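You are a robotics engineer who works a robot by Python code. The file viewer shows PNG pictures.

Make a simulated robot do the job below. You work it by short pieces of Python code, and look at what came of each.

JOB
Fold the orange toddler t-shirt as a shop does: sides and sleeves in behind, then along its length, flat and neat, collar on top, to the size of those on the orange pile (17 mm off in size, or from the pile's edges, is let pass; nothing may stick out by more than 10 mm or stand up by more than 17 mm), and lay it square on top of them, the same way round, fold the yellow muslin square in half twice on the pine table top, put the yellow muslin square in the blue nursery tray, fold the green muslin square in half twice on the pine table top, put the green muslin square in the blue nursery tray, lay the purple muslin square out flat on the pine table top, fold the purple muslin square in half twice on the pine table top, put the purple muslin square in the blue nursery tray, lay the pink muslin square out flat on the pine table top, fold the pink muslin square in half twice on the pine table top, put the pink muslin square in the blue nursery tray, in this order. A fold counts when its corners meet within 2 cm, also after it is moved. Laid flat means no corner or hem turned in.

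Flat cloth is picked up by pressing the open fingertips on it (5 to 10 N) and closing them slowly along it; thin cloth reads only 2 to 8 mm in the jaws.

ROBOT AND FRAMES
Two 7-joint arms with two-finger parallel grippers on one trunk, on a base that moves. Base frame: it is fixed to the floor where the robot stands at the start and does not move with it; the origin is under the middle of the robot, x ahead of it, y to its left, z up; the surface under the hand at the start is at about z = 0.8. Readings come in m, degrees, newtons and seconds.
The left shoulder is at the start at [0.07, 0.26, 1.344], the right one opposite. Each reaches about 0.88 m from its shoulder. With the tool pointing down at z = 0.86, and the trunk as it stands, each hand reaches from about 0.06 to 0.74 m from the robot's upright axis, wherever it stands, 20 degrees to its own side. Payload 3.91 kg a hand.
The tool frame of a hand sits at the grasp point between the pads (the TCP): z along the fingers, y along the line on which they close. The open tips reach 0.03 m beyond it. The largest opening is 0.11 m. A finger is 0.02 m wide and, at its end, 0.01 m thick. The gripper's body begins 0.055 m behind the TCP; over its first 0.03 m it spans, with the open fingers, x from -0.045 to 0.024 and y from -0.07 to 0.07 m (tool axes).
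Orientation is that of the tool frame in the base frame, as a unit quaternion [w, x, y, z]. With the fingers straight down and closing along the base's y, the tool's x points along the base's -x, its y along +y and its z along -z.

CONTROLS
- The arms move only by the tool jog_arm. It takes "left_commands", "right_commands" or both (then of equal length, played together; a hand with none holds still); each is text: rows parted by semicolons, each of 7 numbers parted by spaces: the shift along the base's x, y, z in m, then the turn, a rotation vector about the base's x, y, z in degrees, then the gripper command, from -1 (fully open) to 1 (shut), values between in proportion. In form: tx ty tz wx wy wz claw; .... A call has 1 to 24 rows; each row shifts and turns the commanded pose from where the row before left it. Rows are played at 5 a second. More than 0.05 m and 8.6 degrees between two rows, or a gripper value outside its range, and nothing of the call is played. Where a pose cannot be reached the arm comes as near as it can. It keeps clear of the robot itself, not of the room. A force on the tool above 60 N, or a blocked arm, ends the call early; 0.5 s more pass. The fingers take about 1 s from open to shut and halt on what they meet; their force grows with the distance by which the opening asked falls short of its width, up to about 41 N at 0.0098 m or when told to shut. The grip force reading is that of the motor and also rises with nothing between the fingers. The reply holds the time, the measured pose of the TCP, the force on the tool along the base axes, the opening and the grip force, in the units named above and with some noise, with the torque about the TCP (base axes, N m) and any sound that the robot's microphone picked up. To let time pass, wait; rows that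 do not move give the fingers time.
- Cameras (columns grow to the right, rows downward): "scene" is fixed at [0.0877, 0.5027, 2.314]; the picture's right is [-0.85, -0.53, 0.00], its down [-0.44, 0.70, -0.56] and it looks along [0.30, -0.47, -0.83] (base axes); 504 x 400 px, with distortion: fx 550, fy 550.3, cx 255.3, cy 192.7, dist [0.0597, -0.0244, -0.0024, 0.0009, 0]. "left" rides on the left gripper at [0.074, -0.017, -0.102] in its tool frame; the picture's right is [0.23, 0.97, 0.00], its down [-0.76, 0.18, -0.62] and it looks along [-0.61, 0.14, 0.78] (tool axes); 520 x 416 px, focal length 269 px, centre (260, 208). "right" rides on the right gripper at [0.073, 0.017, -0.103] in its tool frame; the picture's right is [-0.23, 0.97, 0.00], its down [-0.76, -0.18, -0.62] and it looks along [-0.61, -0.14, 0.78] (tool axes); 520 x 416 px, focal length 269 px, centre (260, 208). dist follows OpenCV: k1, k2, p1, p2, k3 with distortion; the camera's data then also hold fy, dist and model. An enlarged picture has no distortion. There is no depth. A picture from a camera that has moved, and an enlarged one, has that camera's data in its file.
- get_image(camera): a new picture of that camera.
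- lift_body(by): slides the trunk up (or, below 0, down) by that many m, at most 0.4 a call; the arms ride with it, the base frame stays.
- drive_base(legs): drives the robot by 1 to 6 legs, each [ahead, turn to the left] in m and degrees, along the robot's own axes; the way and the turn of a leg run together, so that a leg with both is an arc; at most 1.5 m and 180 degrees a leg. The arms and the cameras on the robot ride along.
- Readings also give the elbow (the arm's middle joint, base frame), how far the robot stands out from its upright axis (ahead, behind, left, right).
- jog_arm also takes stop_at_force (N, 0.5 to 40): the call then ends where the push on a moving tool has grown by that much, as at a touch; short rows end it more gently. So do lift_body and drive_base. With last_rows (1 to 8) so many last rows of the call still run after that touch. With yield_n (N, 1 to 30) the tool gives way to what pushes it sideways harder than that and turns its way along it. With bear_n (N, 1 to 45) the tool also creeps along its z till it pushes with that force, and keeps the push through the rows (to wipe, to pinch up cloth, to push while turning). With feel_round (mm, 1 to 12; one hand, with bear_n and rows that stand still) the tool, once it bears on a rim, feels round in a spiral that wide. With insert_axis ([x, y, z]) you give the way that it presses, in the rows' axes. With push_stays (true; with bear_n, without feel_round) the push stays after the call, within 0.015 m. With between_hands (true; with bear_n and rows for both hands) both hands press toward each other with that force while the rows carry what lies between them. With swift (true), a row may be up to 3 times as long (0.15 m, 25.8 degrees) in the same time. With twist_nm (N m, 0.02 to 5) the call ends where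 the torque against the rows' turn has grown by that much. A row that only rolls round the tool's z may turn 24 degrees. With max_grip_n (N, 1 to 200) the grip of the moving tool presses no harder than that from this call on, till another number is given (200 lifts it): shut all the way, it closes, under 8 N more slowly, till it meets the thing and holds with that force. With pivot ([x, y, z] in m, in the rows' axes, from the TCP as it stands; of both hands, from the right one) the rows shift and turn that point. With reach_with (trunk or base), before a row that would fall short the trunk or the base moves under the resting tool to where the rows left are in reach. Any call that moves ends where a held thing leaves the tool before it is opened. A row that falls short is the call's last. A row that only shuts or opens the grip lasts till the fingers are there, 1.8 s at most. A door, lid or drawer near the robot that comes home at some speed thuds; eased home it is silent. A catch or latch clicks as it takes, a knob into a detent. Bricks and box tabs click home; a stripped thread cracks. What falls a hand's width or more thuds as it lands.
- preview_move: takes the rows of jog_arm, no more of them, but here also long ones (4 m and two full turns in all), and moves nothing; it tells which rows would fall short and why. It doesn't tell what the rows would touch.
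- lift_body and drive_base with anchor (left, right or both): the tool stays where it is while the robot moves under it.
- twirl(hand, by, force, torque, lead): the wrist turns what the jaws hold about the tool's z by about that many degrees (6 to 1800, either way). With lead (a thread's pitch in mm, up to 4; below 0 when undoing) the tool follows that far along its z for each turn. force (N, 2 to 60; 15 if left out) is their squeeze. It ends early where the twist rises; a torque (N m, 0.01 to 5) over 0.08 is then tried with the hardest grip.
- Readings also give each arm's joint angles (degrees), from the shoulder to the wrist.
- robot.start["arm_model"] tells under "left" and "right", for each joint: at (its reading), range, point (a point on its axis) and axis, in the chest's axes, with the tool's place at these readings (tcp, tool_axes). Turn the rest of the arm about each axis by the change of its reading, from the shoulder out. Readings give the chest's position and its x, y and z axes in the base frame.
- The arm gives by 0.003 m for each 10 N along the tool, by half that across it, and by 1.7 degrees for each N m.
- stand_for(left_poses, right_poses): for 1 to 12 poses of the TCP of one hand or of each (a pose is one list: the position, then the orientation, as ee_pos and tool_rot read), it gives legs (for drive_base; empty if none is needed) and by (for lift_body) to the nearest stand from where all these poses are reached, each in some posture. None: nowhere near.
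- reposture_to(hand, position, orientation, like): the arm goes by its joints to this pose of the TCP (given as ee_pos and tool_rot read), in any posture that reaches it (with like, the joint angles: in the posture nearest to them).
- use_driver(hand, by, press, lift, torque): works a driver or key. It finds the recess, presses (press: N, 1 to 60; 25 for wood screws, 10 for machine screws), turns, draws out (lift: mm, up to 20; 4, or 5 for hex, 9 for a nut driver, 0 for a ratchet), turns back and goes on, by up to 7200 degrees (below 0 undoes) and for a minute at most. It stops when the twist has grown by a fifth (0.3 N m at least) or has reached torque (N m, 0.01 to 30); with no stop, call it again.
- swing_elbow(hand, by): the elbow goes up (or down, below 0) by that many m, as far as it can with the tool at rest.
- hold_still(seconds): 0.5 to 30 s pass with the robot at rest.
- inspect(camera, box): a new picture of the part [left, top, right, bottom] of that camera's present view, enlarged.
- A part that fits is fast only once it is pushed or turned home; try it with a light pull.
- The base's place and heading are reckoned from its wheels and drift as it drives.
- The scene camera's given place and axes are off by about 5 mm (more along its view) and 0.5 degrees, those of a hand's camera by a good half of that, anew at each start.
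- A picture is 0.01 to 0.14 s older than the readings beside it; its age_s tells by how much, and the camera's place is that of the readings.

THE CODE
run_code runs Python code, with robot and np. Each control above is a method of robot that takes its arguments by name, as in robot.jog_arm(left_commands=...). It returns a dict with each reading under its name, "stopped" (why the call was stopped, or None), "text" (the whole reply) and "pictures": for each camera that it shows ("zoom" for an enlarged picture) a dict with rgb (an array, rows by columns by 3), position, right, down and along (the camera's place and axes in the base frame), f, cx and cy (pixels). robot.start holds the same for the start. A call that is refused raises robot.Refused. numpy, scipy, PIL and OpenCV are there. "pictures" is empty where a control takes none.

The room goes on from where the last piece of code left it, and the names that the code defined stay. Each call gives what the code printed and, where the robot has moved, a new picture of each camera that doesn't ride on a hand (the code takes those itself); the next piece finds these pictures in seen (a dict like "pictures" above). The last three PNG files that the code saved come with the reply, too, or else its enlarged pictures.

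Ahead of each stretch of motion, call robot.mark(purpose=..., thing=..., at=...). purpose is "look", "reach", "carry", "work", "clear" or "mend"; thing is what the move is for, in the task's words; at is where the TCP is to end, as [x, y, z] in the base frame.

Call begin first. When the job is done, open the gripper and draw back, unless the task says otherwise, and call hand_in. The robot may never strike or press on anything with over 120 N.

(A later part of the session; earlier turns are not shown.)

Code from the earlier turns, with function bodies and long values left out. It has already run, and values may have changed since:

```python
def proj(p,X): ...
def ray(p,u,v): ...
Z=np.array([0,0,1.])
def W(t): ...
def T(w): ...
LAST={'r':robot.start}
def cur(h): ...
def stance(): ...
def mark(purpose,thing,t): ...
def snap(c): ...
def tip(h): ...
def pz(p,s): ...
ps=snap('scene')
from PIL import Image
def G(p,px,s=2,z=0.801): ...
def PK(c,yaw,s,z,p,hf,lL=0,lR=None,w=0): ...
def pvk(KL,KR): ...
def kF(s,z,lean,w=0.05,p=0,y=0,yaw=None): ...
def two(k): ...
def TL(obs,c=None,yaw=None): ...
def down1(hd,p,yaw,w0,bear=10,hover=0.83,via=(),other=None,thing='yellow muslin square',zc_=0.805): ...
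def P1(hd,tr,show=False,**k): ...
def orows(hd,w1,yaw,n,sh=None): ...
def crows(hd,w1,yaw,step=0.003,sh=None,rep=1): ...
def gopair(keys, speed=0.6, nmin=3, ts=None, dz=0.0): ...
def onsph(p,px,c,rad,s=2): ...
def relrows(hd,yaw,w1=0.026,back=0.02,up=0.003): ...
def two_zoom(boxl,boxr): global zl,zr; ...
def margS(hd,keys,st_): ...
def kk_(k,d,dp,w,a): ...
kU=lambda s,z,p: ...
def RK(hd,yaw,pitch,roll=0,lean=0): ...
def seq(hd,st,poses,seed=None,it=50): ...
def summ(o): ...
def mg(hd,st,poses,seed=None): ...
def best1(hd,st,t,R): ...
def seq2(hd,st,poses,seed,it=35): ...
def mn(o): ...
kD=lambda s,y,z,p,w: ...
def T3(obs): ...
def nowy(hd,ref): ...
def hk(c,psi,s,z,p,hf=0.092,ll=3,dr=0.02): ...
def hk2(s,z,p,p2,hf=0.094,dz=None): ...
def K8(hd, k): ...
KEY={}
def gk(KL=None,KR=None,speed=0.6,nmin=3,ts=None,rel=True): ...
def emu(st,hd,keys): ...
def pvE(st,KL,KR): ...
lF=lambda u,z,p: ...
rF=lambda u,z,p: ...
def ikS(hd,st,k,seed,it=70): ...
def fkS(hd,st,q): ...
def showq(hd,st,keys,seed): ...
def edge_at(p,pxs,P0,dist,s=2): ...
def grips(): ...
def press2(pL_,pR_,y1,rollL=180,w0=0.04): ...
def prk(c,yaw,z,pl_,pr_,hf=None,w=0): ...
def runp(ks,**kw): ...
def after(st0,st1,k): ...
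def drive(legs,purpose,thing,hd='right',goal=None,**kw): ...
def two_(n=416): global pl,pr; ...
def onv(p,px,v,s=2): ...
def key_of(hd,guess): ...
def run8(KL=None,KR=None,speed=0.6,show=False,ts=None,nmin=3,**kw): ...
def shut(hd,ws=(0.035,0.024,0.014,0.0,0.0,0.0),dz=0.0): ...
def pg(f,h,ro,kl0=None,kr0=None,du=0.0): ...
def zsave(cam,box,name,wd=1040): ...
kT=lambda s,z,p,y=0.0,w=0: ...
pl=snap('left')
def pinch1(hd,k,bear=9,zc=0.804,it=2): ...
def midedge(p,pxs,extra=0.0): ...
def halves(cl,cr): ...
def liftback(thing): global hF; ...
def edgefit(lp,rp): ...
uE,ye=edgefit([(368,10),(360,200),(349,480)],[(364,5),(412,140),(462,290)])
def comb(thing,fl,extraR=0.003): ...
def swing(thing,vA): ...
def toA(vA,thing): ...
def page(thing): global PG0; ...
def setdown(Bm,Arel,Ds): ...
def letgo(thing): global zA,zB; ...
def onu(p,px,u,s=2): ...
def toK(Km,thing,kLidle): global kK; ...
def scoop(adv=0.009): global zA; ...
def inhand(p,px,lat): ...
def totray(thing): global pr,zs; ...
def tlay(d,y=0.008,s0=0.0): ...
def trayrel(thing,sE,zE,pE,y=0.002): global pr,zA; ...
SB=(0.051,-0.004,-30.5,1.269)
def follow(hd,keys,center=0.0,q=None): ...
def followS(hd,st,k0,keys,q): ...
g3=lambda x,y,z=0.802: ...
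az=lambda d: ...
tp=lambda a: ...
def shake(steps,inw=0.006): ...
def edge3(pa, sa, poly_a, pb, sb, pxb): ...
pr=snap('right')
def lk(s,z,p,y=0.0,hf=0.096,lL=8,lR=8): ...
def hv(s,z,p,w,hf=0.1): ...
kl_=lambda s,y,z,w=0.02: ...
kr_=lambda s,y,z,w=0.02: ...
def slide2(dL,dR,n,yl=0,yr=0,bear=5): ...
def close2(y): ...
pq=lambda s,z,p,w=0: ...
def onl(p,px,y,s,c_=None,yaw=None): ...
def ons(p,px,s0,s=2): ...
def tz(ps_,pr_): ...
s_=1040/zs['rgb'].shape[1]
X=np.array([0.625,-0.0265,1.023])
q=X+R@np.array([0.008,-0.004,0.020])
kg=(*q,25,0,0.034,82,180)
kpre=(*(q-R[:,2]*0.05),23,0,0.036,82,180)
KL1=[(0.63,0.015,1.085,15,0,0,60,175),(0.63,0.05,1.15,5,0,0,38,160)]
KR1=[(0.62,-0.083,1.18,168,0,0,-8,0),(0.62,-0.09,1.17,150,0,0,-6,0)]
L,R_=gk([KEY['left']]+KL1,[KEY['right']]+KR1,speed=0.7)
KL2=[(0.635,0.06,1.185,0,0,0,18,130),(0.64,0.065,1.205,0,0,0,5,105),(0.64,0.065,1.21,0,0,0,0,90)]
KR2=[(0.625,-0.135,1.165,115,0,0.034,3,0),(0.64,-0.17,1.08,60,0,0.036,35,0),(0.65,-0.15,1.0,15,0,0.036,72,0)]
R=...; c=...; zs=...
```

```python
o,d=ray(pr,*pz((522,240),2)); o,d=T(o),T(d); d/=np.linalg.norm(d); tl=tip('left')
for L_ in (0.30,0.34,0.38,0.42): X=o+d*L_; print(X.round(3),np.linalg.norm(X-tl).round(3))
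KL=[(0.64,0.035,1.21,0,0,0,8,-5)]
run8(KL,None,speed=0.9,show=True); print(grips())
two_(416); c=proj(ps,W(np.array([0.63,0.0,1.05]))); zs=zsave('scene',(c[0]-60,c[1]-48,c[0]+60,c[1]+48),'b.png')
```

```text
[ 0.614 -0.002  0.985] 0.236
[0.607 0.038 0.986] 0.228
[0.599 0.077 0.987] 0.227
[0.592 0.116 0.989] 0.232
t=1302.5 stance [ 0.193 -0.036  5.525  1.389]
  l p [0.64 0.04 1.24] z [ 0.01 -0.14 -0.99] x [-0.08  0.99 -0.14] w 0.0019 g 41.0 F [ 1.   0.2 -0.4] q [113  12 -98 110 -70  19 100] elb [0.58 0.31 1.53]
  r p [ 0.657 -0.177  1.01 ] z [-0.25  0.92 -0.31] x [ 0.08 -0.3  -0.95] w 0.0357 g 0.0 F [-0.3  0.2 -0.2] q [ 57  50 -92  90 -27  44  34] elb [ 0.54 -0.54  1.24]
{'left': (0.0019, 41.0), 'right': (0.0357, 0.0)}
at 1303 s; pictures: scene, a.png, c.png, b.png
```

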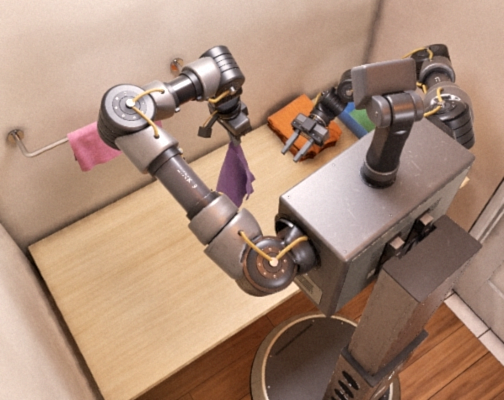

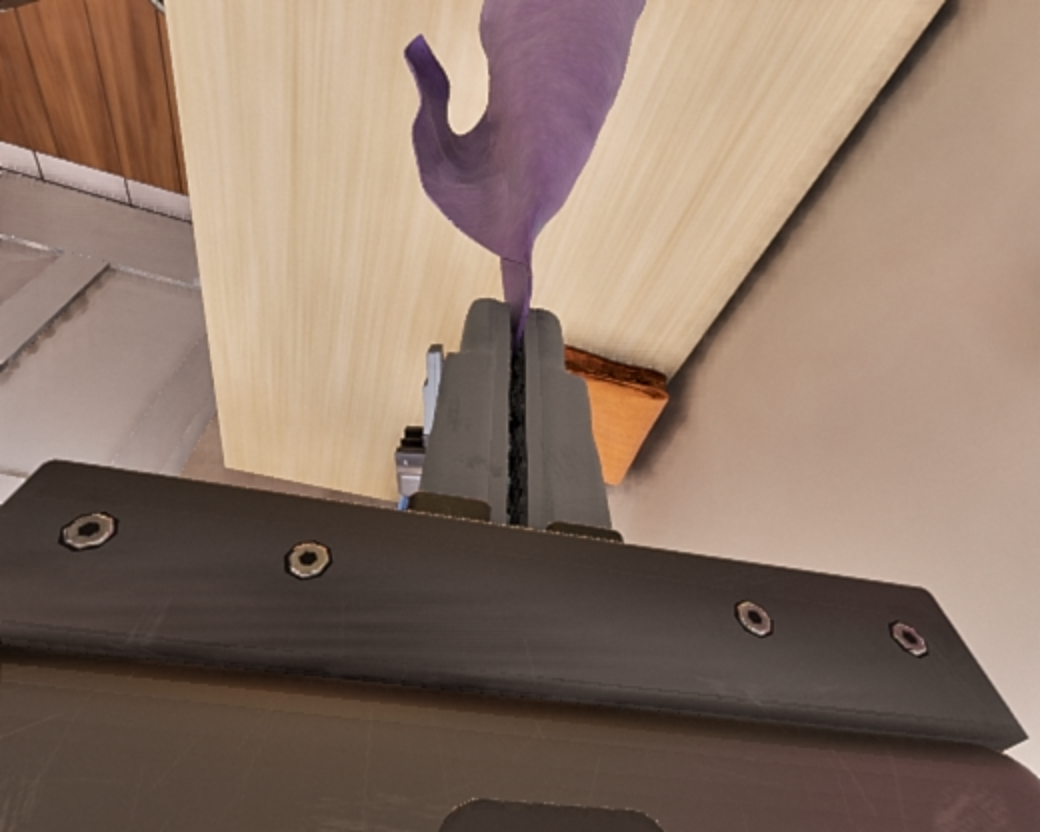

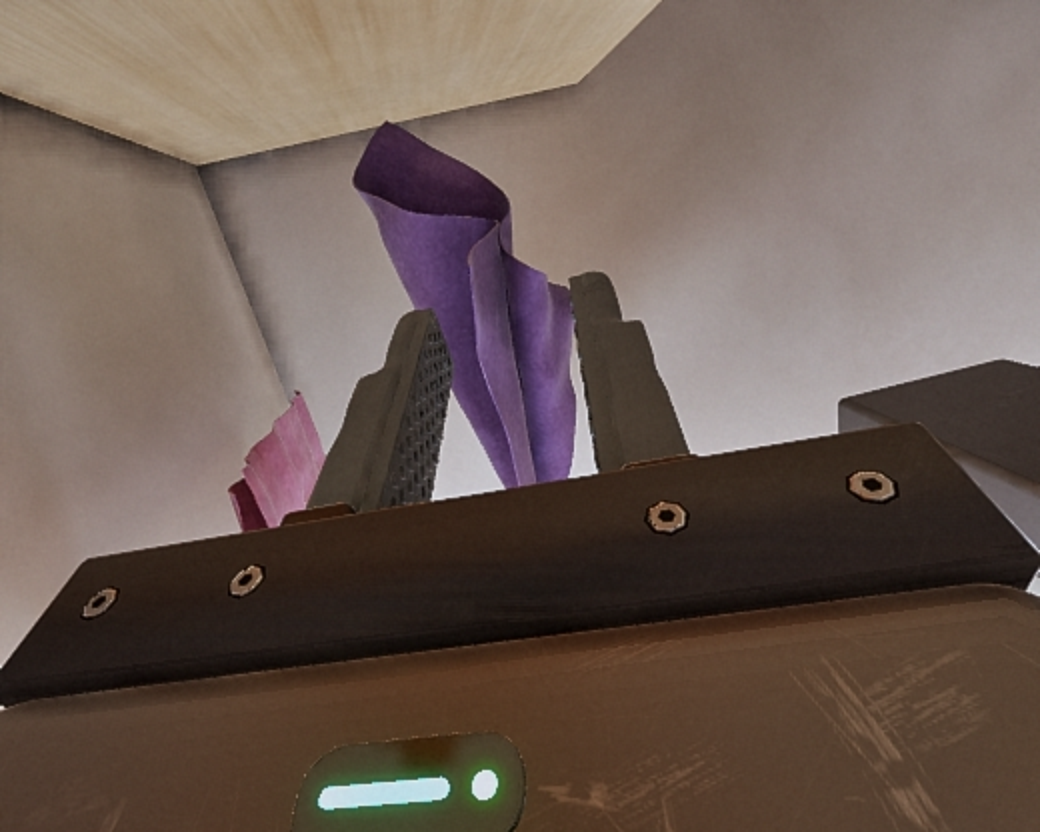

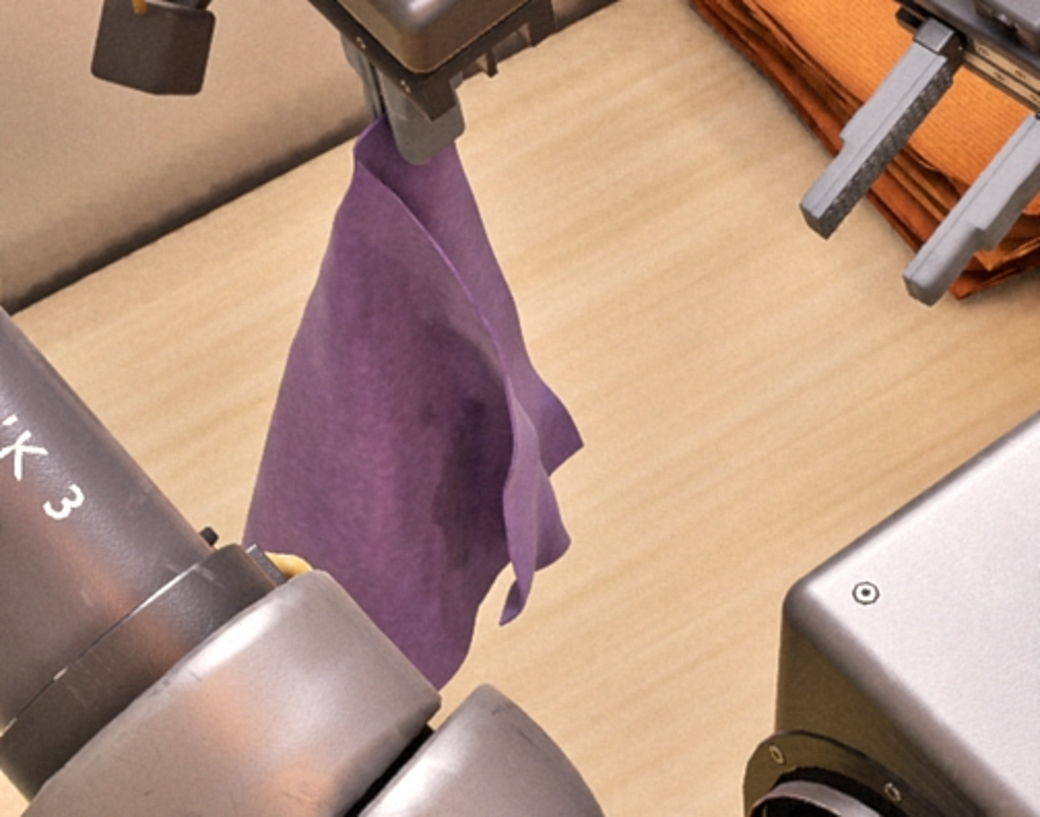

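```python
s_=1040/zs['rgb'].shape[1]; t=tip('right'); R=cur('right')[1]
print('proj tips',[(proj(zs,W(t+R@np.array([0,sg*0.0228,0])))*s_).round() for sg in (-1,1)],'seen (818,218),(921,287)')
zP=zsave('right',(195,85,305,195),'c.png',wd=800)
for off in ((0,0),(12,0)):
    X,e=T3([(zs,(583-off[0],445-off[1]),s_),(pr,(469,258),2)]); print(X,e,(R.T@(X-t)).round(3),np.linalg.norm(X-tip('left')).round(3))
    X2,e=T3([(zs,(549-off[0],475),s_),(pr,(490,233),2)]); print('low',X2,e,(R.T@(X2-t)).round(3))
    X2,e=T3([(zs,(530-off[0],362),s_),(pr,(478,350),2)]); print('up',X2,e,(R.T@(X2-t)).round(3))
X2,e=T3([(zs,(570,542),s_),(pr,(510,252),2)]); print('other fold',X2,e,(R.T@(X2-t)).round(3))
```

```text
proj tips [array([799., 225.]), array([899., 292.])] seen (818,218),(921,287)
[ 0.646 -0.033  0.986] [0.001 0.001] [-0.021 -0.027  0.113] 0.235
low [ 0.637 -0.018  0.98 ] [0.006 0.006] [-0.021 -0.022  0.131]
up [ 0.653 -0.018  1.034] [0.002 0.002] [-0.071 -0.038  0.11 ]
[ 0.646 -0.029  0.986] [0. 0.] [-0.023 -0.028  0.116] 0.233
low [ 0.638 -0.014  0.981] [0.007 0.007] [-0.023 -0.024  0.134]
up [ 0.654 -0.014  1.035] [0.003 0.003] [-0.073 -0.039  0.113]
other fold [ 0.618 -0.006  0.987] [0.005 0.005] [-0.033 -0.007  0.144]
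at 1303 s; pictures: c.png
```

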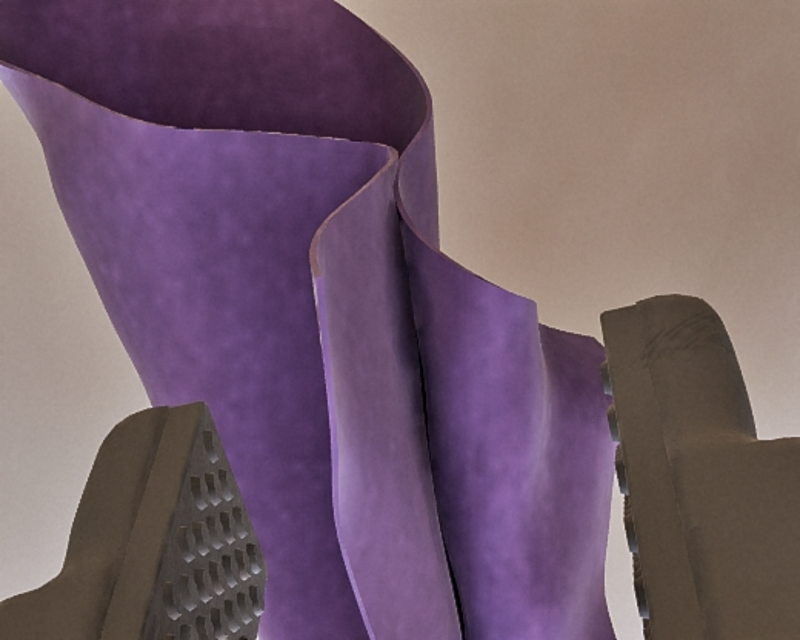

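```python
X=np.array([0.646,-0.028,0.986]); R=RK('right',15,0,0,78)
q=X+R@np.array([-0.008,-0.001,0.017]); kg=(*q,15,0,0.026,78,0); kpre=(*(q-R[:,2]*0.045),15,0,0.028,77,0)
print(pvE(stance(),None,[kpre,kg]))
mark('reach','purple muslin square',K8('right',kg)[0])
run8(None,[kpre,kg],speed=0.5,show=True)
zQ=zsave('right',(180,70,320,210),'c.png',wd=800); zs=zsave('scene',(c[0]-30,c[1]-20,c[0]+40,c[1]+36),'b.png')
```

```text
every row is in reach
t=1304.8 stance [ 0.193 -0.037  5.525  1.389]
  l p [0.64 0.04 1.24] z [ 0.01 -0.14 -0.99] x [-0.09  0.99 -0.14] w 0.0019 g 40.7 F [ 1.1  0.3 -0.7] q [113  12 -98 110 -70  19 101] elb [0.58 0.31 1.53]
  r p [ 0.65  -0.038  0.997] z [-0.25  0.94 -0.21] x [ 0.05 -0.2  -0.98] w 0.0268 g 0.0 F [-0.5  0.3  0.3] q [ 52  34 -89  86 -20  37  39] elb [ 0.56 -0.45  1.19]
at 1305 s; pictures: scene, c.png, b.png
```

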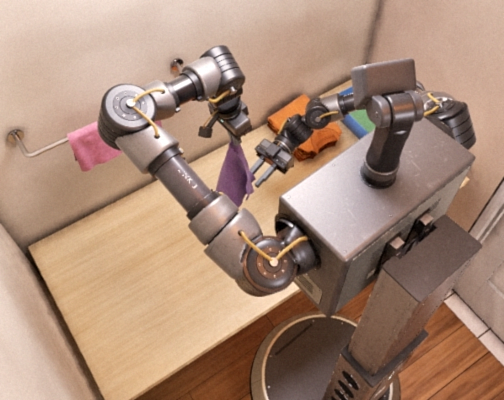

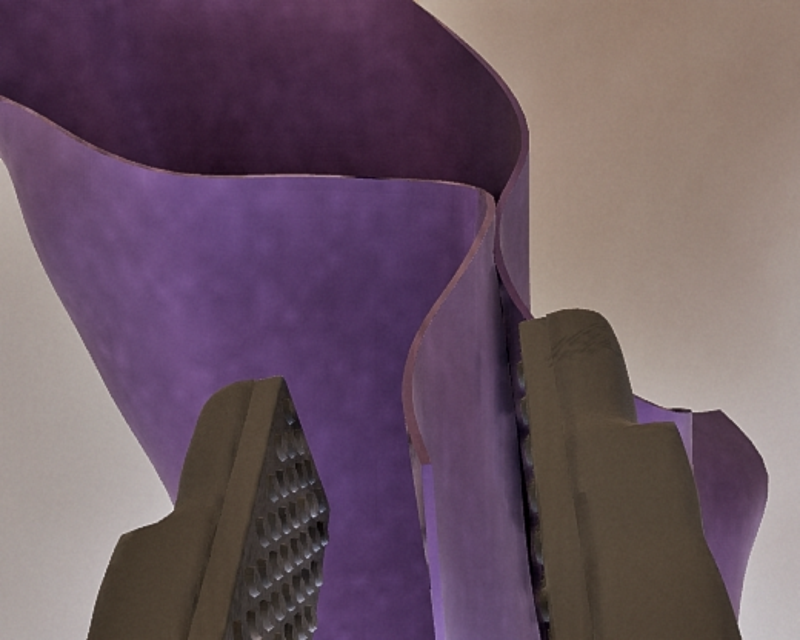

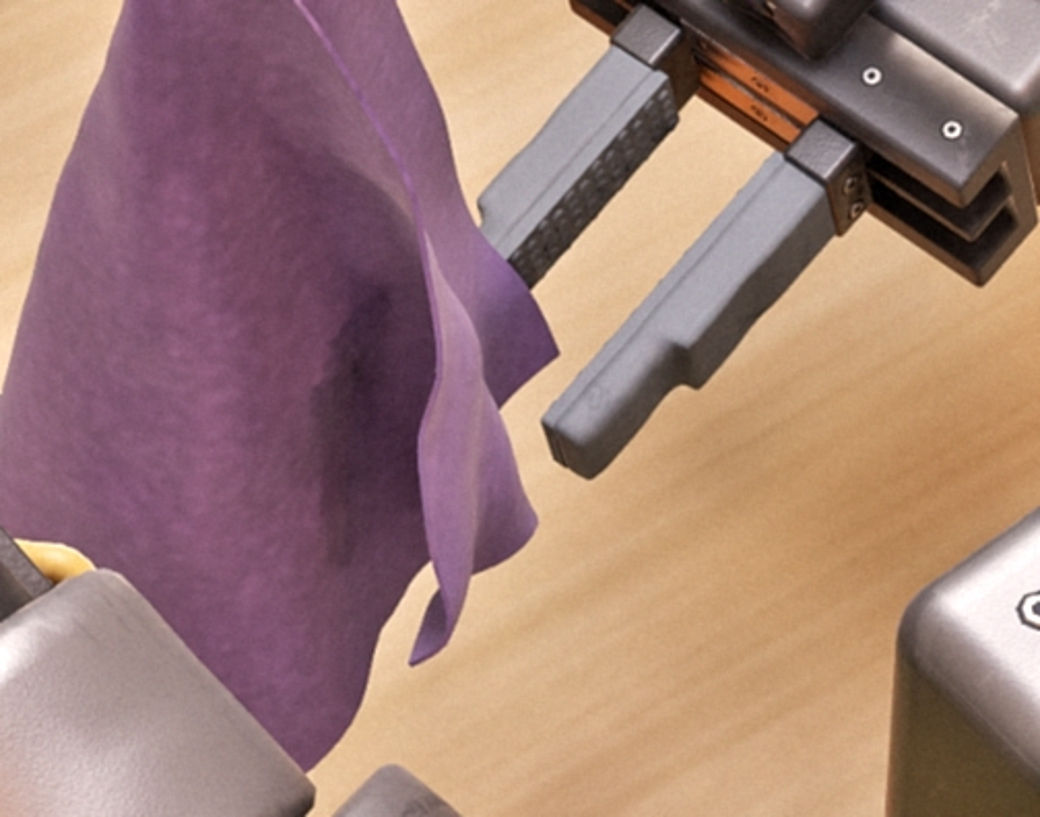

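```python
shut('right',ws=(0.018,0.012,0.0,0.0,0.0)); print(np.linalg.norm(tip('left')-tip('right')), uE, ye, SB)
hP=0.1095
def ck(u,z,pR,lL,rL,pL=0,v=-0.05,lR=3): return (u,v+hP,z,0,pL,0,lL,rL),(u,v-hP,z,0,pR,0,lR,0)
CK=[ck(0.325,1.04,0,55,0),ck(0.325,0.985,0,55,0),ck(0.365,0.96,-8,55,-6),ck(0.42,0.925,-15,55,-14),ck(0.48,0.885,-22,54,-22),ck(0.54,0.852,-28,52,-30),ck(0.60,0.832,-32,50,-38,-4),ck(0.66,0.822,-35,48,-44,-8),ck(0.70,0.818,-35,48,-45,-10)]
for zt in (1.389,1.27):
    s2=(0.051,-0.004,-30.4,zt); print(zt)
    showq('left',s2,[k[0] for k in CK],[80,40,-100,125,-40,0,80]); showq('right',s2,[k[1] for k in CK],[90,25,-105,125,-65,0,70])
```

```text
{'left': (0.0019, 41.2), 'right': (0.0019, 41.4)} [-0.3  0.3  0. ]
0.22438318304060959 0.353288970034066 -0.4505041243771297 (0.051, -0.004, -30.5, 1.269)
1.389
[0.32, 0.06, 1.04, 0.0, 0.0, 0.0, 55.0, 0.0] [-46.  71. -25. 144.   0.  -9.  21.] e0.026 cam [0.35 0.21 1.03] elb [0.36 0.53 1.28]
[0.32, 0.06, 0.98, 0.0, 0.0, 0.0, 55.0, 0.0] [-23.  72. -57. 141.  12. -16.  16.] e0.000 cam [0.34 0.21 1.  ] elb [0.39 0.51 1.25]
[0.36, 0.06, 0.96, 0.0, 0.0, 0.0, 55.0, -6.0] [-11.  73. -63. 134.  10. -11.  29.] e0.000 cam [0.37 0.21 0.98] elb [0.41 0.5  1.25]
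[0.42, 0.06, 0.92, 0.0, 0.0, 0.0, 55.0, -14.0] [ -4.  72. -62. 123.   3.  -4.  44.] e0.000 cam [0.42 0.21 0.94] elb [0.42 0.48 1.24]
[0.48, 0.06, 0.88, 0.0, 0.0, 0.0, 54.0, -22.0] [  2.  67. -60. 111.  -5.   4.  56.] e0.000 cam [0.47 0.21 0.9 ] elb [0.43 0.47 1.22]
[0.54, 0.06, 0.85, 0.0, 0.0, 0.0, 52.0, -30.0] [  8.  63. -57.  98. -14.  10.  64.] e0.000 cam [0.52 0.21 0.88] elb [0.45 0.44 1.2 ]
[0.6, 0.06, 0.83, 0.0, -4.0, 0.0, 50.0, -38.0] [ 17.  57. -55.  82. -28.  18.  72.] e0.000 cam [0.57 0.21 0.87] elb [0.47 0.4  1.18]
[0.66, 0.06, 0.82, 0.0, -8.0, 0.0, 48.0, -44.0] [ 30.  51. -59.  62. -40.  26.  74.] e0.000 cam [0.63 0.2  0.87] elb [0.51 0.35 1.17]
[0.7, 0.06, 0.82, 0.0, -10.0, 0.0, 48.0, -45.0] [ 41.  45. -69.  43. -44.  38.  72.] e0.000 cam [0.67 0.2  0.87] elb [0.54 0.3  1.18]
[0.32, -0.16, 1.04, 0.0, 0.0, 0.0, 3.0, 0.0] [  98.   -6. -111.  123.  -65.   -6.   97.] e0.000 cam [ 0.31 -0.24  1.17] elb [ 0.34 -0.39  1.43]
[0.32, -0.16, 0.98, 0.0, 0.0, 0.0, 3.0, 0.0] [  88.   -6. -114.  118.  -67.  -12.   91.] e0.000 cam [ 0.31 -0.24  1.11] elb [ 0.34 -0.39  1.37]
[0.36, -0.16, 0.96, 0.0, -8.0, 0.0, 3.0, 0.0] [  85.   -8. -113.   99.  -67.   -0.   76.] e0.000 cam [ 0.37 -0.24  1.09] elb [ 0.34 -0.38  1.34]
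[0.42, -0.16, 0.92, 0.0, -15.0, 0.0, 3.0, 0.0] [  80.  -16. -116.   70.  -71.   13.   57.] e0.000 cam [ 0.44 -0.24  1.05] elb [ 0.35 -0.33  1.31]
[0.48, -0.16, 0.88, 0.0, -22.0, 0.0, 3.0, 0.0] [  71.  -23. -118.   37.  -84.   25.   31.] e0.076 cam [ 0.45 -0.27  1.01] elb [ 0.34 -0.27  1.26]
[0.54, -0.16, 0.85, 0.0, -28.0, 0.0, 3.0, 0.0] [  81.  -23. -147.   53.  -31.   37.   70.] e0.092 cam [ 0.5  -0.27  0.99] elb [ 0.35 -0.29  1.31]
[0.6, -0.16, 0.83, 0.0, -32.0, 0.0, 3.0, 0.0] [  77.  -23. -147.   43.  -31.   39.   65.] e0.135 cam [ 0.52 -0.28  0.98] elb [ 0.34 -0.29  1.29]
[0.66, -0.16, 0.82, 0.0, -35.0, 0.0, 3.0, 0.0] [  78.  -23. -147.   43.  -27.   34.   68.] e0.182 cam [ 0.54 -0.28  0.98] elb [ 0.35 -0.29  1.29]
[0.7, -0.16, 0.82, 0.0, -35.0, 0.0, 3.0, 0.0] [  78.  -23. -147.   43.  -25.   29.   69.] e0.209 cam [ 0.55 -0.28  0.98] elb [ 0.35 -0.29  1.29]
1.27
[0.32, 0.06, 1.04, 0.0, 0.0, 0.0, 55.0, 0.0] [  76.   99. -138.  144.    1.   17.   35.] e0.099 cam [0.4  0.23 0.97] elb [0.4  0.53 1.26]
[0.32, 0.06, 0.98, 0.0, 0.0, 0.0, 55.0, 0.0] [-66.  84. -10. 144.  11.   4.  25.] e0.069 cam [0.38 0.23 0.93] elb [0.41 0.52 1.22]
[0.36, 0.06, 0.96, 0.0, 0.0, 0.0, 55.0, -6.0] [-52.  82. -10. 144.   0.  -2.  40.] e0.038 cam [0.4  0.22 0.94] elb [0.41 0.52 1.21]
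[0.42, 0.06, 0.92, 0.0, 0.0, 0.0, 55.0, -14.0] [-17.  85. -41. 143.   0. -11.  54.] e0.000 cam [0.42 0.21 0.94] elb [0.44 0.51 1.21]
[0.48, 0.06, 0.88, 0.0, 0.0, 0.0, 54.0, -22.0] [ -5.  80. -44. 130.  -9.  -3.  67.] e0.000 cam [0.47 0.21 0.9 ] elb [0.44 0.5  1.18]
[0.54, 0.06, 0.85, 0.0, 0.0, 0.0, 52.0, -30.0] [  4.  74. -43. 118. -20.   3.  75.] e0.000 cam [0.52 0.21 0.88] elb [0.45 0.48 1.15]
[0.6, 0.06, 0.83, 0.0, -4.0, 0.0, 50.0, -38.0] [ 14.  68. -42. 103. -34.  11.  84.] e0.000 cam [0.57 0.21 0.87] elb [0.47 0.45 1.12]
[0.66, 0.06, 0.82, 0.0, -8.0, 0.0, 48.0, -44.0] [ 29.  63. -49.  87. -45.  19.  88.] e0.000 cam [0.63 0.2  0.87] elb [0.51 0.41 1.11]
[0.7, 0.06, 0.82, 0.0, -10.0, 0.0, 48.0, -45.0] [ 41.  59. -60.  74. -48.  26.  86.] e0.000 cam [0.67 0.2  0.87] elb [0.53 0.38 1.12]
[0.32, -0.16, 1.04, 0.0, 0.0, 0.0, 3.0, 0.0] [ 116.   -3. -102.  129.  -60.   12.  102.] e0.000 cam [ 0.31 -0.24  1.17] elb [ 0.3  -0.39  1.43]
[0.32, -0.16, 0.98, 0.0, 0.0, 0.0, 3.0, 0.0] [ 108.   -5. -106.  127.  -62.    3.  100.] e0.000 cam [ 0.31 -0.24  1.11] elb [ 0.32 -0.39  1.38]
[0.36, -0.16, 0.96, 0.0, -8.0, 0.0, 3.0, 0.0] [ 103.   -7. -109.  110.  -64.   14.   86.] e0.000 cam [ 0.37 -0.24  1.09] elb [ 0.33 -0.38  1.35]
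[0.42, -0.16, 0.92, 0.0, -15.0, 0.0, 3.0, 0.0] [  98.  -14. -114.   86.  -67.   25.   69.] e0.000 cam [ 0.44 -0.24  1.05] elb [ 0.35 -0.34  1.31]
[0.48, -0.16, 0.88, 0.0, -22.0, 0.0, 3.0, 0.0] [  85.  -23. -111.   48.  -84.   26.   41.] e0.016 cam [ 0.5  -0.25  1.01] elb [ 0.36 -0.28  1.23]
[0.54, -0.16, 0.85, 0.0, -28.0, 0.0, 3.0, 0.0] [  79.  -23. -104.   36.  -84.   16.   31.] e0.069 cam [ 0.52 -0.26  0.98] elb [ 0.35 -0.28  1.2 ]
[0.6, -0.16, 0.83, 0.0, -32.0, 0.0, 3.0, 0.0] [  84.  -23. -147.   35.  -30.   64.   66.] e0.115 cam [ 0.56 -0.3   0.94] elb [ 0.35 -0.29  1.21]
[0.66, -0.16, 0.82, 0.0, -35.0, 0.0, 3.0, 0.0] [  80.  -23. -147.   25.  -28.   65.   64.] e0.158 cam [ 0.57 -0.32  0.93] elb [ 0.35 -0.29  1.18]
[0.7, -0.16, 0.82, 0.0, -35.0, 0.0, 3.0, 0.0] [  80.  -23. -147.   25.  -24.   61.   66.] e0.180 cam [ 0.59 -0.31  0.94] elb [ 0.35 -0.29  1.19]
at 1306 s; pictures: scene
```

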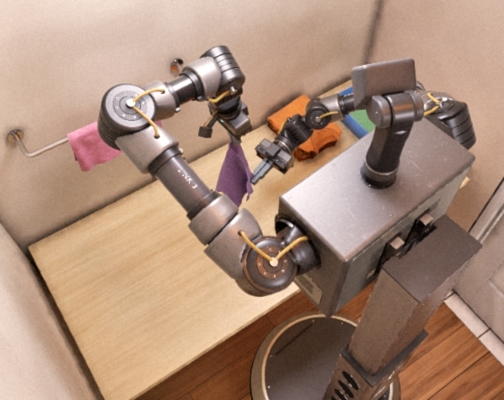

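```python
vP=-0.085
def ck(u,z,pR,yL,lL,rL,pL=0,v=vP,lR=3): return (u,v+hP,z,yL,pL,0,lL,rL),(u,v-hP,z,0,pR,0,lR,0)
CA=[ck(0.33,1.05,0,-35,62,0),ck(0.325,0.985,0,-35,62,0),ck(0.365,0.955,-5,-32,60,-8),ck(0.41,0.915,-9,-26,58,-16),ck(0.44,0.875,-12,-20,55,-24)]
CB=[ck(0.59,0.875,-12,-20,55,-24),ck(0.615,0.84,-14,-12,50,-34,-4),ck(0.64,0.818,-15,-5,46,-42,-8)]
s2=(0.051,-0.004,-30.4,1.27); s3=(0.051+0.15*np.cos(np.radians(30.4)),-0.004-0.15*np.sin(np.radians(30.4)),-30.4,1.27)
showq('left',s2,[k[0] for k in CA],[70,50,-100,120,-20,30,60]); showq('right',s2,[k[1] for k in CA],[108,-5,-105,125,-65,0,100])
showq('left',s3,[k[0] for k in CB],[60,55,-90,120,-20,30,70]); showq('right',s3,[k[1] for k in CB],[98,-10,-110,90,-65,20,70])
print(LAST['r']['text'][-900:])
```

```text
[0.33, 0.02, 1.05, -35.0, 0.0, 0.0, 62.0, 0.0] [ 112.   75. -147.  144.  -14.   23.   51.] e0.037 cam [0.46 0.13 1.03] elb [0.53 0.44 1.29]
[0.32, 0.02, 0.98, -35.0, 0.0, 0.0, 62.0, 0.0] [  89.   74. -139.  144.  -10.    9.   39.] e0.010 cam [0.43 0.14 0.97] elb [0.53 0.43 1.24]
[0.36, 0.02, 0.96, -32.0, 0.0, 0.0, 60.0, -8.0] [ 46.  78. -86. 140. -24.   9.  49.] e0.000 cam [0.45 0.15 0.96] elb [0.49 0.46 1.2 ]
[0.41, 0.02, 0.92, -26.0, 0.0, 0.0, 58.0, -16.0] [ 34.  77. -75. 131. -24.   9.  56.] e0.000 cam [0.47 0.16 0.92] elb [0.49 0.46 1.18]
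[0.44, 0.02, 0.88, -20.0, 0.0, 0.0, 55.0, -24.0] [ 26.  74. -68. 126. -23.   6.  63.] e0.000 cam [0.48 0.17 0.89] elb [0.48 0.46 1.16]
[0.33, -0.19, 1.05, 0.0, 0.0, 0.0, 3.0, 0.0] [ 117.    3. -103.  129.  -61.   14.   97.] e0.000 cam [ 0.31 -0.27  1.18] elb [ 0.28 -0.42  1.44]
[0.32, -0.19, 0.98, 0.0, 0.0, 0.0, 3.0, 0.0] [ 108.    0. -108.  129.  -62.    3.   96.] e0.000 cam [ 0.31 -0.27  1.11] elb [ 0.31 -0.42  1.38]
[0.36, -0.19, 0.96, 0.0, -5.0, 0.0, 3.0, 0.0] [ 103.   -2. -110.  114.  -64.    9.   84.] e0.000 cam [ 0.36 -0.27  1.08] elb [ 0.32 -0.42  1.34]
[0.41, -0.19, 0.92, 0.0, -9.0, 0.0, 3.0, 0.0] [  97.   -6. -113.   96.  -66.   14.   72.] e0.000 cam [ 0.41 -0.27  1.05] elb [ 0.34 -0.39  1.3 ]
[0.44, -0.19, 0.88, 0.0, -12.0, 0.0, 3.0, 0.0] [  91.  -11. -115.   80.  -68.   17.   61.] e0.000 cam [ 0.45 -0.27  1.  ] elb [ 0.35 -0.36  1.26]
[0.59, 0.02, 0.88, -20.0, 0.0, 0.0, 55.0, -24.0] [ 31.  84. -80. 121. -17.  19.  57.] e0.000 cam [0.63 0.17 0.89] elb [0.6  0.41 1.21]
[0.62, 0.02, 0.84, -12.0, -4.0, 0.0, 50.0, -34.0] [ 23.  81. -71. 117. -19.  13.  74.] e0.000 cam [0.62 0.17 0.87] elb [0.6  0.4  1.19]
[0.64, 0.02, 0.82, -5.0, -8.0, 0.0, 46.0, -42.0] [ 20.  77. -64. 113. -23.  10.  89.] e0.000 cam [0.62 0.17 0.87] elb [0.6  0.4  1.17]
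[0.59, -0.19, 0.88, 0.0, -12.0, 0.0, 3.0, 0.0] [  89.  -23. -115.   68.  -70.   21.   61.] e0.000 cam [ 0.6  -0.27  1.  ] elb [ 0.49 -0.36  1.25]
[0.62, -0.19, 0.84, 0.0, -14.0, 0.0, 3.0, 0.0] [ 76. -23. -99.  49. -84.   4.  42.] e0.014 cam [ 0.62 -0.28  0.97] elb [ 0.48 -0.35  1.18]
[0.64, -0.19, 0.82, 0.0, -15.0, 0.0, 3.0, 0.0] [ 71. -23. -92.  41. -84.  -5.  34.] e0.032 cam [ 0.63 -0.29  0.95] elb [ 0.47 -0.35  1.16]
t_mean force: [1.03, -0.18, -0.64]
left_wrist_torque: [0.02, 0.13, -0.06]
left_grip_width: 0.0019
left_gripper_force: 41.2
left_joint angles: [113.0, 11.7, -98.5, 109.8, -70.1, 19.0, 100.9]
left_elbow: [0.655, 0.047, 1.532]
right_ee_pos: [0.5786, -0.2996, 0.9964]
right_tool_rot: [0.48, -0.503, 0.591, 0.409]
right_ft_force: [-0.1, 0.4, 0.0]
right_mean force: [-0.21, 0.34, -0.15]
right_wrist_torque: [0.03, 0.01, -0.03]
right_grip_width: 0.0019
right_gripper_force: 41.4
right_joint angles: [51.9, 34.4, -89.1, 85.6, -20.0, 37.1, 39.1]
right_elbow: [0.332, -0.641, 1.1851]
right joints allow a turn about the tool's z of: [160.0, -240.0]
trunk travel left (down, up): [-0.899, 0.041]
robot x, y, heading: [0.1611, -0.1073, -18.4]
stands out: [0.54, 0.28, 0.37, 0.52]
chest position: [0.1614, -0.1119, 1.3887]
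chest axes: [[0.9485, -0.3169, -0.0002], [0.3169, 0.9485, 0.0001], [0.0001, -0.0001, 1.0]]
at 1306 s; pictures: none, as the robot has not moved
```

```python
vP=-0.05
def ck(u,z,pR,yL,lL,rL,pL=0,v=None,lR=3):
    v=vP if v is None else v
    return (u,v+hP,z,yL,pL,0,lL,rL),(u,v-hP,z,0,pR,0,lR,0)
CK=[ck(0.45,1.08,-30,-35,58,0),ck(0.34,1.045,-45,-48,62,0),ck(0.322,0.985,-48,-50,62,0),ck(0.365,0.955,-45,-44,60,-6),ck(0.42,0.92,-40,-35,58,-14),ck(0.48,0.885,-35,-27,56,-22),ck(0.54,0.852,-30,-18,53,-30),ck(0.60,0.83,-24,-10,50,-37,-3),ck(0.66,0.817,-17,-5,46,-42,-6)]
st=stance()
showq('left',st,[k[0] for k in CK],[90,30,-110,120,-30,30,80]); showq('right',st,[k[1] for k in CK],[95,20,-105,120,-65,30,70])
```

```text
[0.45, 0.06, 1.08, -35.0, 0.0, 0.0, 58.0, 0.0] [ 68.  42. -90. 125. -49.  22.  43.] e0.000 cam [0.55 0.17 1.09] elb [0.49 0.48 1.27]
[0.34, 0.06, 1.04, -48.0, 0.0, 0.0, 62.0, 0.0] [ 57.  39. -92. 131. -55.  18.  33.] e0.000 cam [0.46 0.15 1.04] elb [0.48 0.47 1.22]
[0.32, 0.06, 0.98, -50.0, 0.0, 0.0, 62.0, 0.0] [ 50.  37. -94. 123. -56.  15.  22.] e0.000 cam [0.45 0.14 0.98] elb [0.46 0.45 1.18]
[0.36, 0.06, 0.96, -44.0, 0.0, 0.0, 60.0, -6.0] [ 49.  37. -92. 115. -55.  15.  25.] e0.000 cam [0.48 0.16 0.96] elb [0.46 0.46 1.18]
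[0.42, 0.06, 0.92, -35.0, 0.0, 0.0, 58.0, -14.0] [ 46.  37. -89. 106. -53.  16.  31.] e0.000 cam [0.51 0.19 0.93] elb [0.45 0.45 1.17]
[0.48, 0.06, 0.88, -27.0, 0.0, 0.0, 56.0, -22.0] [ 45.  35. -86.  95. -51.  17.  37.] e0.000 cam [0.54 0.2  0.9 ] elb [0.45 0.44 1.16]
[0.54, 0.06, 0.85, -18.0, 0.0, 0.0, 53.0, -30.0] [ 43.  32. -83.  84. -49.  15.  45.] e0.000 cam [0.57 0.21 0.87] elb [0.46 0.42 1.15]
[0.6, 0.06, 0.83, -10.0, -3.0, 0.0, 50.0, -37.0] [ 45.  26. -82.  72. -49.  16.  55.] e0.000 cam [0.6  0.21 0.86] elb [0.48 0.39 1.14]
[0.66, 0.06, 0.82, -5.0, -6.0, 0.0, 46.0, -42.0] [ 50.  19. -84.  55. -51.  20.  62.] e0.000 cam [0.64 0.2  0.87] elb [0.51 0.35 1.16]
[0.45, -0.16, 1.08, 0.0, -30.0, 0.0, 3.0, 0.0] [  94.   27. -107.  137.  -62.   17.  116.] e0.000 cam [ 0.5  -0.24  1.2 ] elb [ 0.65 -0.4   1.4 ]
[0.34, -0.16, 1.04, 0.0, -45.0, 0.0, 3.0, 0.0] [  76.   25. -107.  140.  -60.   13.  119.] e0.000 cam [ 0.42 -0.24  1.15] elb [ 0.64 -0.39  1.3 ]
[0.32, -0.16, 0.98, 0.0, -48.0, 0.0, 3.0, 0.0] [  65.   26. -109.  131.  -63.    8.  109.] e0.000 cam [ 0.41 -0.24  1.08] elb [ 0.62 -0.39  1.23]
[0.36, -0.16, 0.96, 0.0, -45.0, 0.0, 3.0, 0.0] [  66.   26. -110.  123.  -64.   10.  101.] e0.000 cam [ 0.44 -0.24  1.06] elb [ 0.62 -0.4   1.24]
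[0.42, -0.16, 0.92, 0.0, -40.0, 0.0, 3.0, 0.0] [  67.   25. -111.  113.  -65.    9.   92.] e0.000 cam [ 0.49 -0.24  1.03] elb [ 0.62 -0.39  1.24]
[0.48, -0.16, 0.88, 0.0, -35.0, 0.0, 3.0, 0.0] [  68.   24. -112.  101.  -66.    9.   82.] e0.000 cam [ 0.54 -0.24  1.  ] elb [ 0.63 -0.38  1.24]
[0.54, -0.16, 0.85, 0.0, -30.0, 0.0, 3.0, 0.0] [  67.   21. -111.   88.  -66.    9.   73.] e0.000 cam [ 0.59 -0.24  0.97] elb [ 0.63 -0.37  1.24]
[0.6, -0.16, 0.83, 0.0, -24.0, 0.0, 3.0, 0.0] [  66.   19. -110.   77.  -66.    7.   64.] e0.000 cam [ 0.64 -0.24  0.95] elb [ 0.63 -0.35  1.23]
[0.66, -0.16, 0.82, 0.0, -17.0, 0.0, 3.0, 0.0] [  65.   16. -106.   66.  -66.    3.   57.] e0.000 cam [ 0.68 -0.24  0.95] elb [ 0.63 -0.33  1.23]
at 1306 s; pictures: none, as the robot has not moved
```

```python
vP=-0.03
KL=[(0.615,0.06,1.185,-8,0,0,25,-3),(0.56,0.078,1.14,-22,0,0,45,0),ck(0.45,1.08,-30,-35,58,0)[0],ck(0.345,1.045,-45,-48,62,0)[0],ck(0.318,0.985,-48,-50,62,0)[0]]
KR=[(0.62,-0.07,1.02,11,-3,0,56,0),(0.565,-0.125,1.07,5,-14,0,26,0),ck(0.45,1.08,-30,-35,58,0)[1],ck(0.345,1.045,-45,-48,62,0)[1],ck(0.318,0.985,-48,-50,62,0)[1]]
L,R_=gk([KEY['left']]+KL,[KEY['right']]+KR,speed=0.7); D=[round(float(np.linalg.norm(tp(a)-tp(b))),3) for a,b in zip(L,R_)]; print(D); print(pvE(stance(),KL,KR))
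if max(D)<0.226:
    mark('mend','purple muslin square',K8('right',KR[-1])[0])
    run8(KL[:4],KR[:4],speed=0.7,show=True); print(grips())
    two_(416); c=proj(ps,W(np.array([0.35,-0.03,0.92]))); zs=zsave('scene',(c[0]-60,c[1]-48,c[0]+60,c[1]+48),'b.png')
```

```text
[0.222, 0.22, 0.217, 0.215, 0.213, 0.212, 0.21, 0.209, 0.208, 0.209, 0.211, 0.214, 0.215, 0.215, 0.216, 0.217, 0.218, 0.219, 0.219, 0.219, 0.219, 0.219, 0.219, 0.219, 0.219, 0.219, 0.219, 0.219, 0.219, 0.219]
every row is in reach
t=1312.6 stance [ 0.193 -0.036  5.525  1.388]
  l p [0.365 0.098 1.059] z [-0.66 -0.59 -0.47] x [ 0.35  0.31 -0.88] w 0.0019 g 41.4 F [ 1.4 -0.8 -0.7] q [  70   40 -110  131  -42   21   31] elb [0.5  0.48 1.27]
  r p [ 0.366 -0.141  1.066] z [-0.71  0.05 -0.71] x [-0.03 -1.   -0.03] w 0.0017 g 41.5 F [-0.3  1.2 -0.3] q [  72   23 -100  138  -65   14  121] elb [ 0.64 -0.38  1.27]
{'left': (0.0019, 41.4), 'right': (0.0017, 41.5)}
at 1313 s; pictures: scene, a.png, c.png, b.png
```

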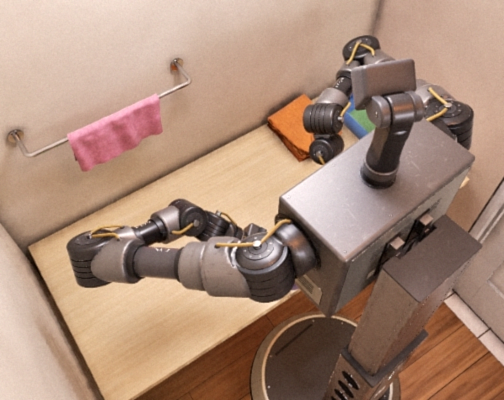

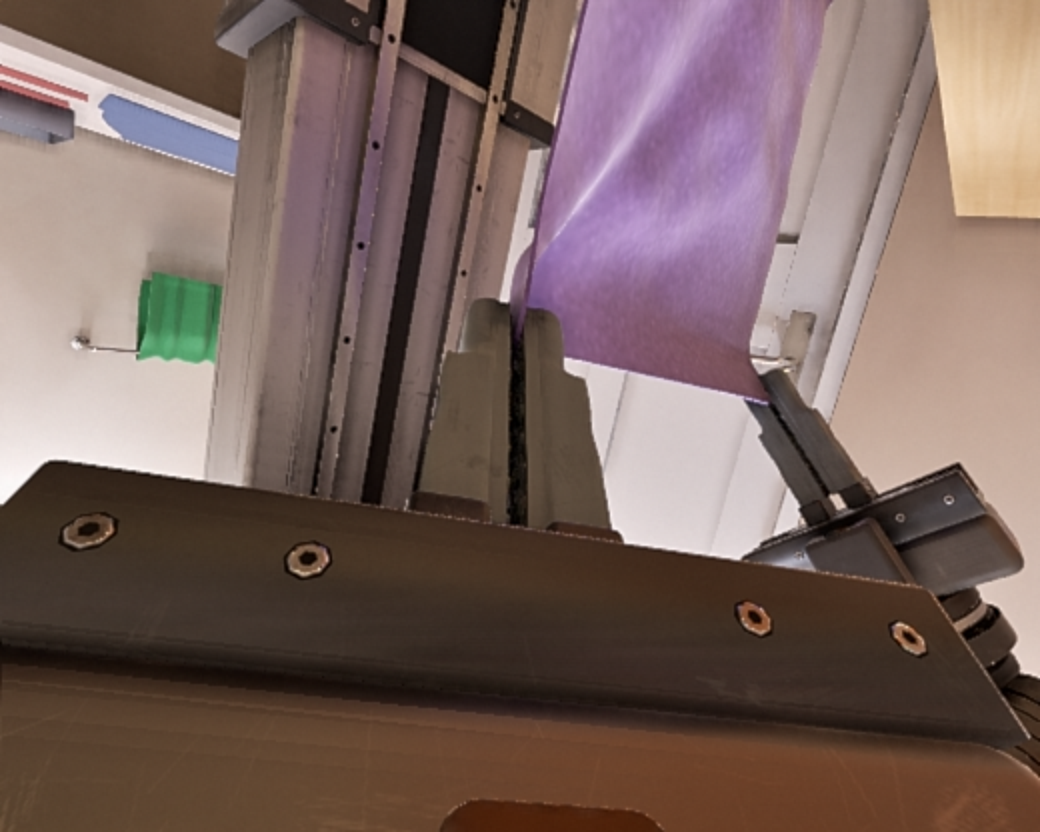

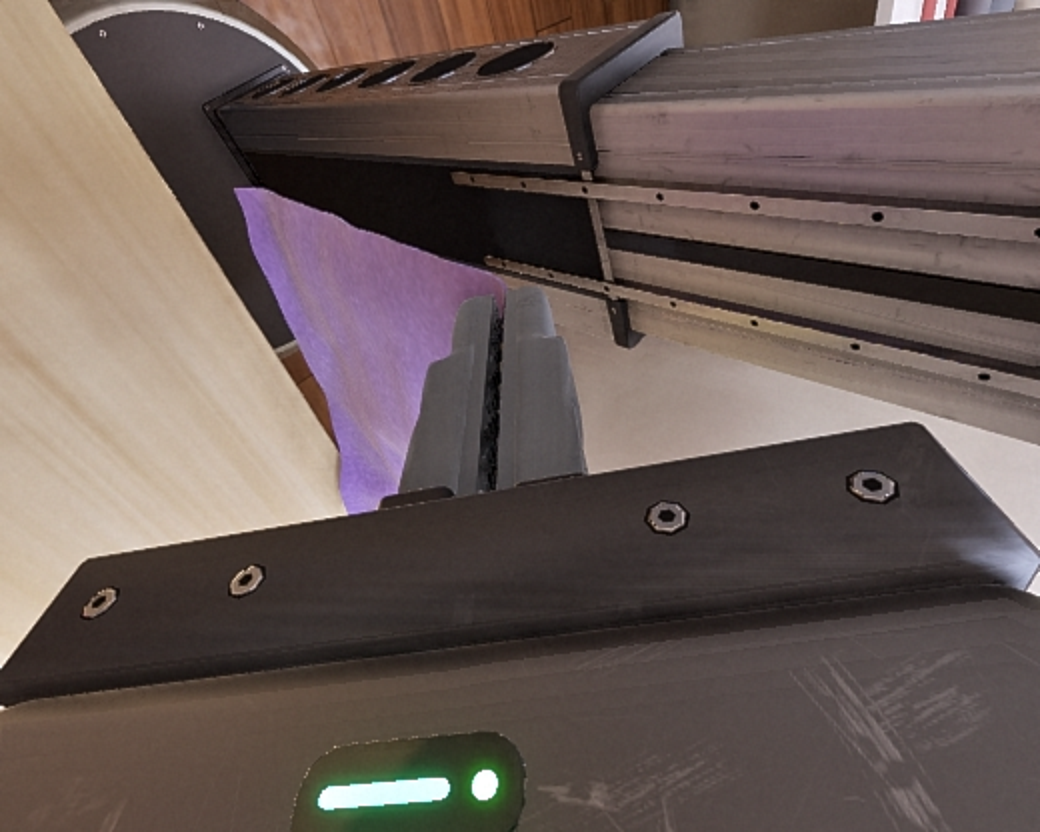

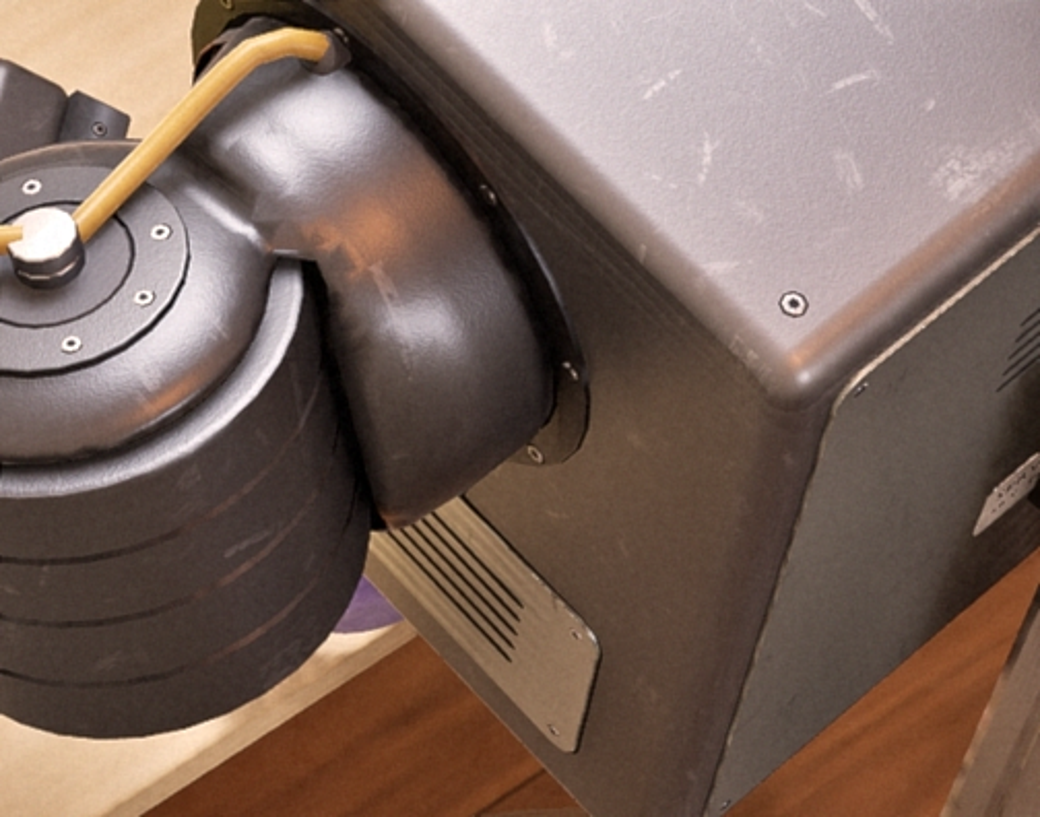

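```python
for px in [(234,188),(262,190),(335,215),(420,250)]: print(px,[onv(pr,px,v_).round(3).tolist() for v_ in (-0.14,-0.148)])
for px in [(250,245),(300,350),(335,430),(345,510)]: print('edge',px,[G(pr,px,2,z).round(3).tolist() for z in (0.82,0.83)])
print('table edge',[G(pr,px,2,0.8).round(3).tolist() for px in [(70,35),(200,235),(330,435)]])
zA=zsave('right',(100,80,220,260),'c.png',wd=600)
```

```text
(234, 188) [[0.305, -0.14, 0.735], [0.318, -0.148, 0.779]]
(262, 190) [[0.302, -0.14, 0.775], [0.314, -0.148, 0.814]]
(335, 215) [[0.311, -0.14, 0.888], [0.323, -0.148, 0.915]]
(420, 250) [[0.322, -0.14, 0.973], [0.333, -0.148, 0.992]]
edge (250, 245) [[0.337, -0.127, 0.82], [0.34, -0.13, 0.83]]
edge (300, 350) [[0.344, -0.058, 0.82], [0.346, -0.063, 0.83]]
edge (335, 430) [[0.352, 0.006, 0.82], [0.354, -0.0, 0.83]]
edge (345, 510) [[0.377, 0.07, 0.82], [0.378, 0.062, 0.83]]
table edge [[0.354, -0.232, 0.8], [0.353, -0.138, 0.8], [0.352, 0.021, 0.8]]
at 1316 s; pictures: c.png
```

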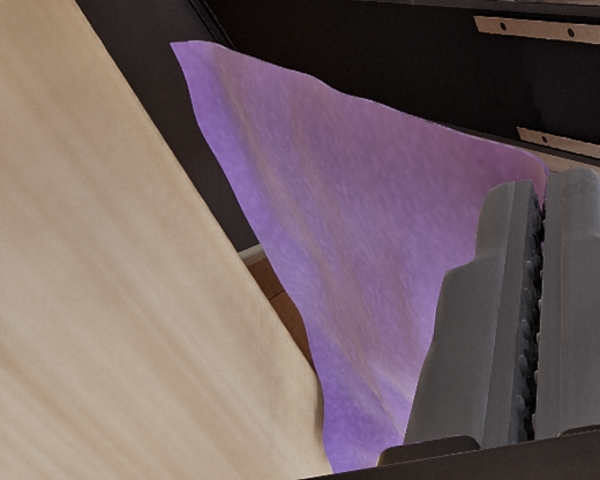

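```python
A1=[ck(0.305,1.035,-50,-54,62,0),ck(0.298,0.98,-52,-56,62,0)]
A2=[ck(0.345,0.955,-48,-48,61,-4),ck(0.41,0.918,-42,-37,58,-13),ck(0.475,0.882,-36,-28,56,-22),ck(0.54,0.85,-30,-18,53,-30),ck(0.61,0.829,-23,-10,50,-37,-3),ck(0.675,0.816,-16,-5,46,-42,-6)]
print(pvE(stance(),[k[0] for k in A1+A2],[k[1] for k in A1+A2]))
mark('work','purple muslin square',K8('right',A2[-1][1])[0])
runp(A1,speed=0.45,show=True)
pr=snap('right'); Image.fromarray(pr['rgb'][:300]).resize((1040,600),Image.BICUBIC).save('c.png'); zs=zsave('scene',(c[0]-60,c[1]-30,c[0]+40,c[1]+50),'b.png')
```

```text
every row is in reach
t=1317.4 stance [ 0.193 -0.036  5.525  1.389]
  l p [0.32  0.094 0.994] z [-0.73 -0.5  -0.48] x [ 0.39  0.27 -0.88] w 0.0019 g 41.0 F [ 1.3 -1.  -0.6] q [  62   34 -114  124  -45   16   20] elb [0.5  0.44 1.22]
  r p [ 0.321 -0.141  0.998] z [-0.79  0.05 -0.61] x [-0.04 -1.   -0.03] w 0.0017 g 41.1 F [-0.7  1.1 -0.1] q [  61   22 -107  129  -63    9  109] elb [ 0.61 -0.38  1.2 ]
at 1318 s; pictures: scene, c.png, b.png
```

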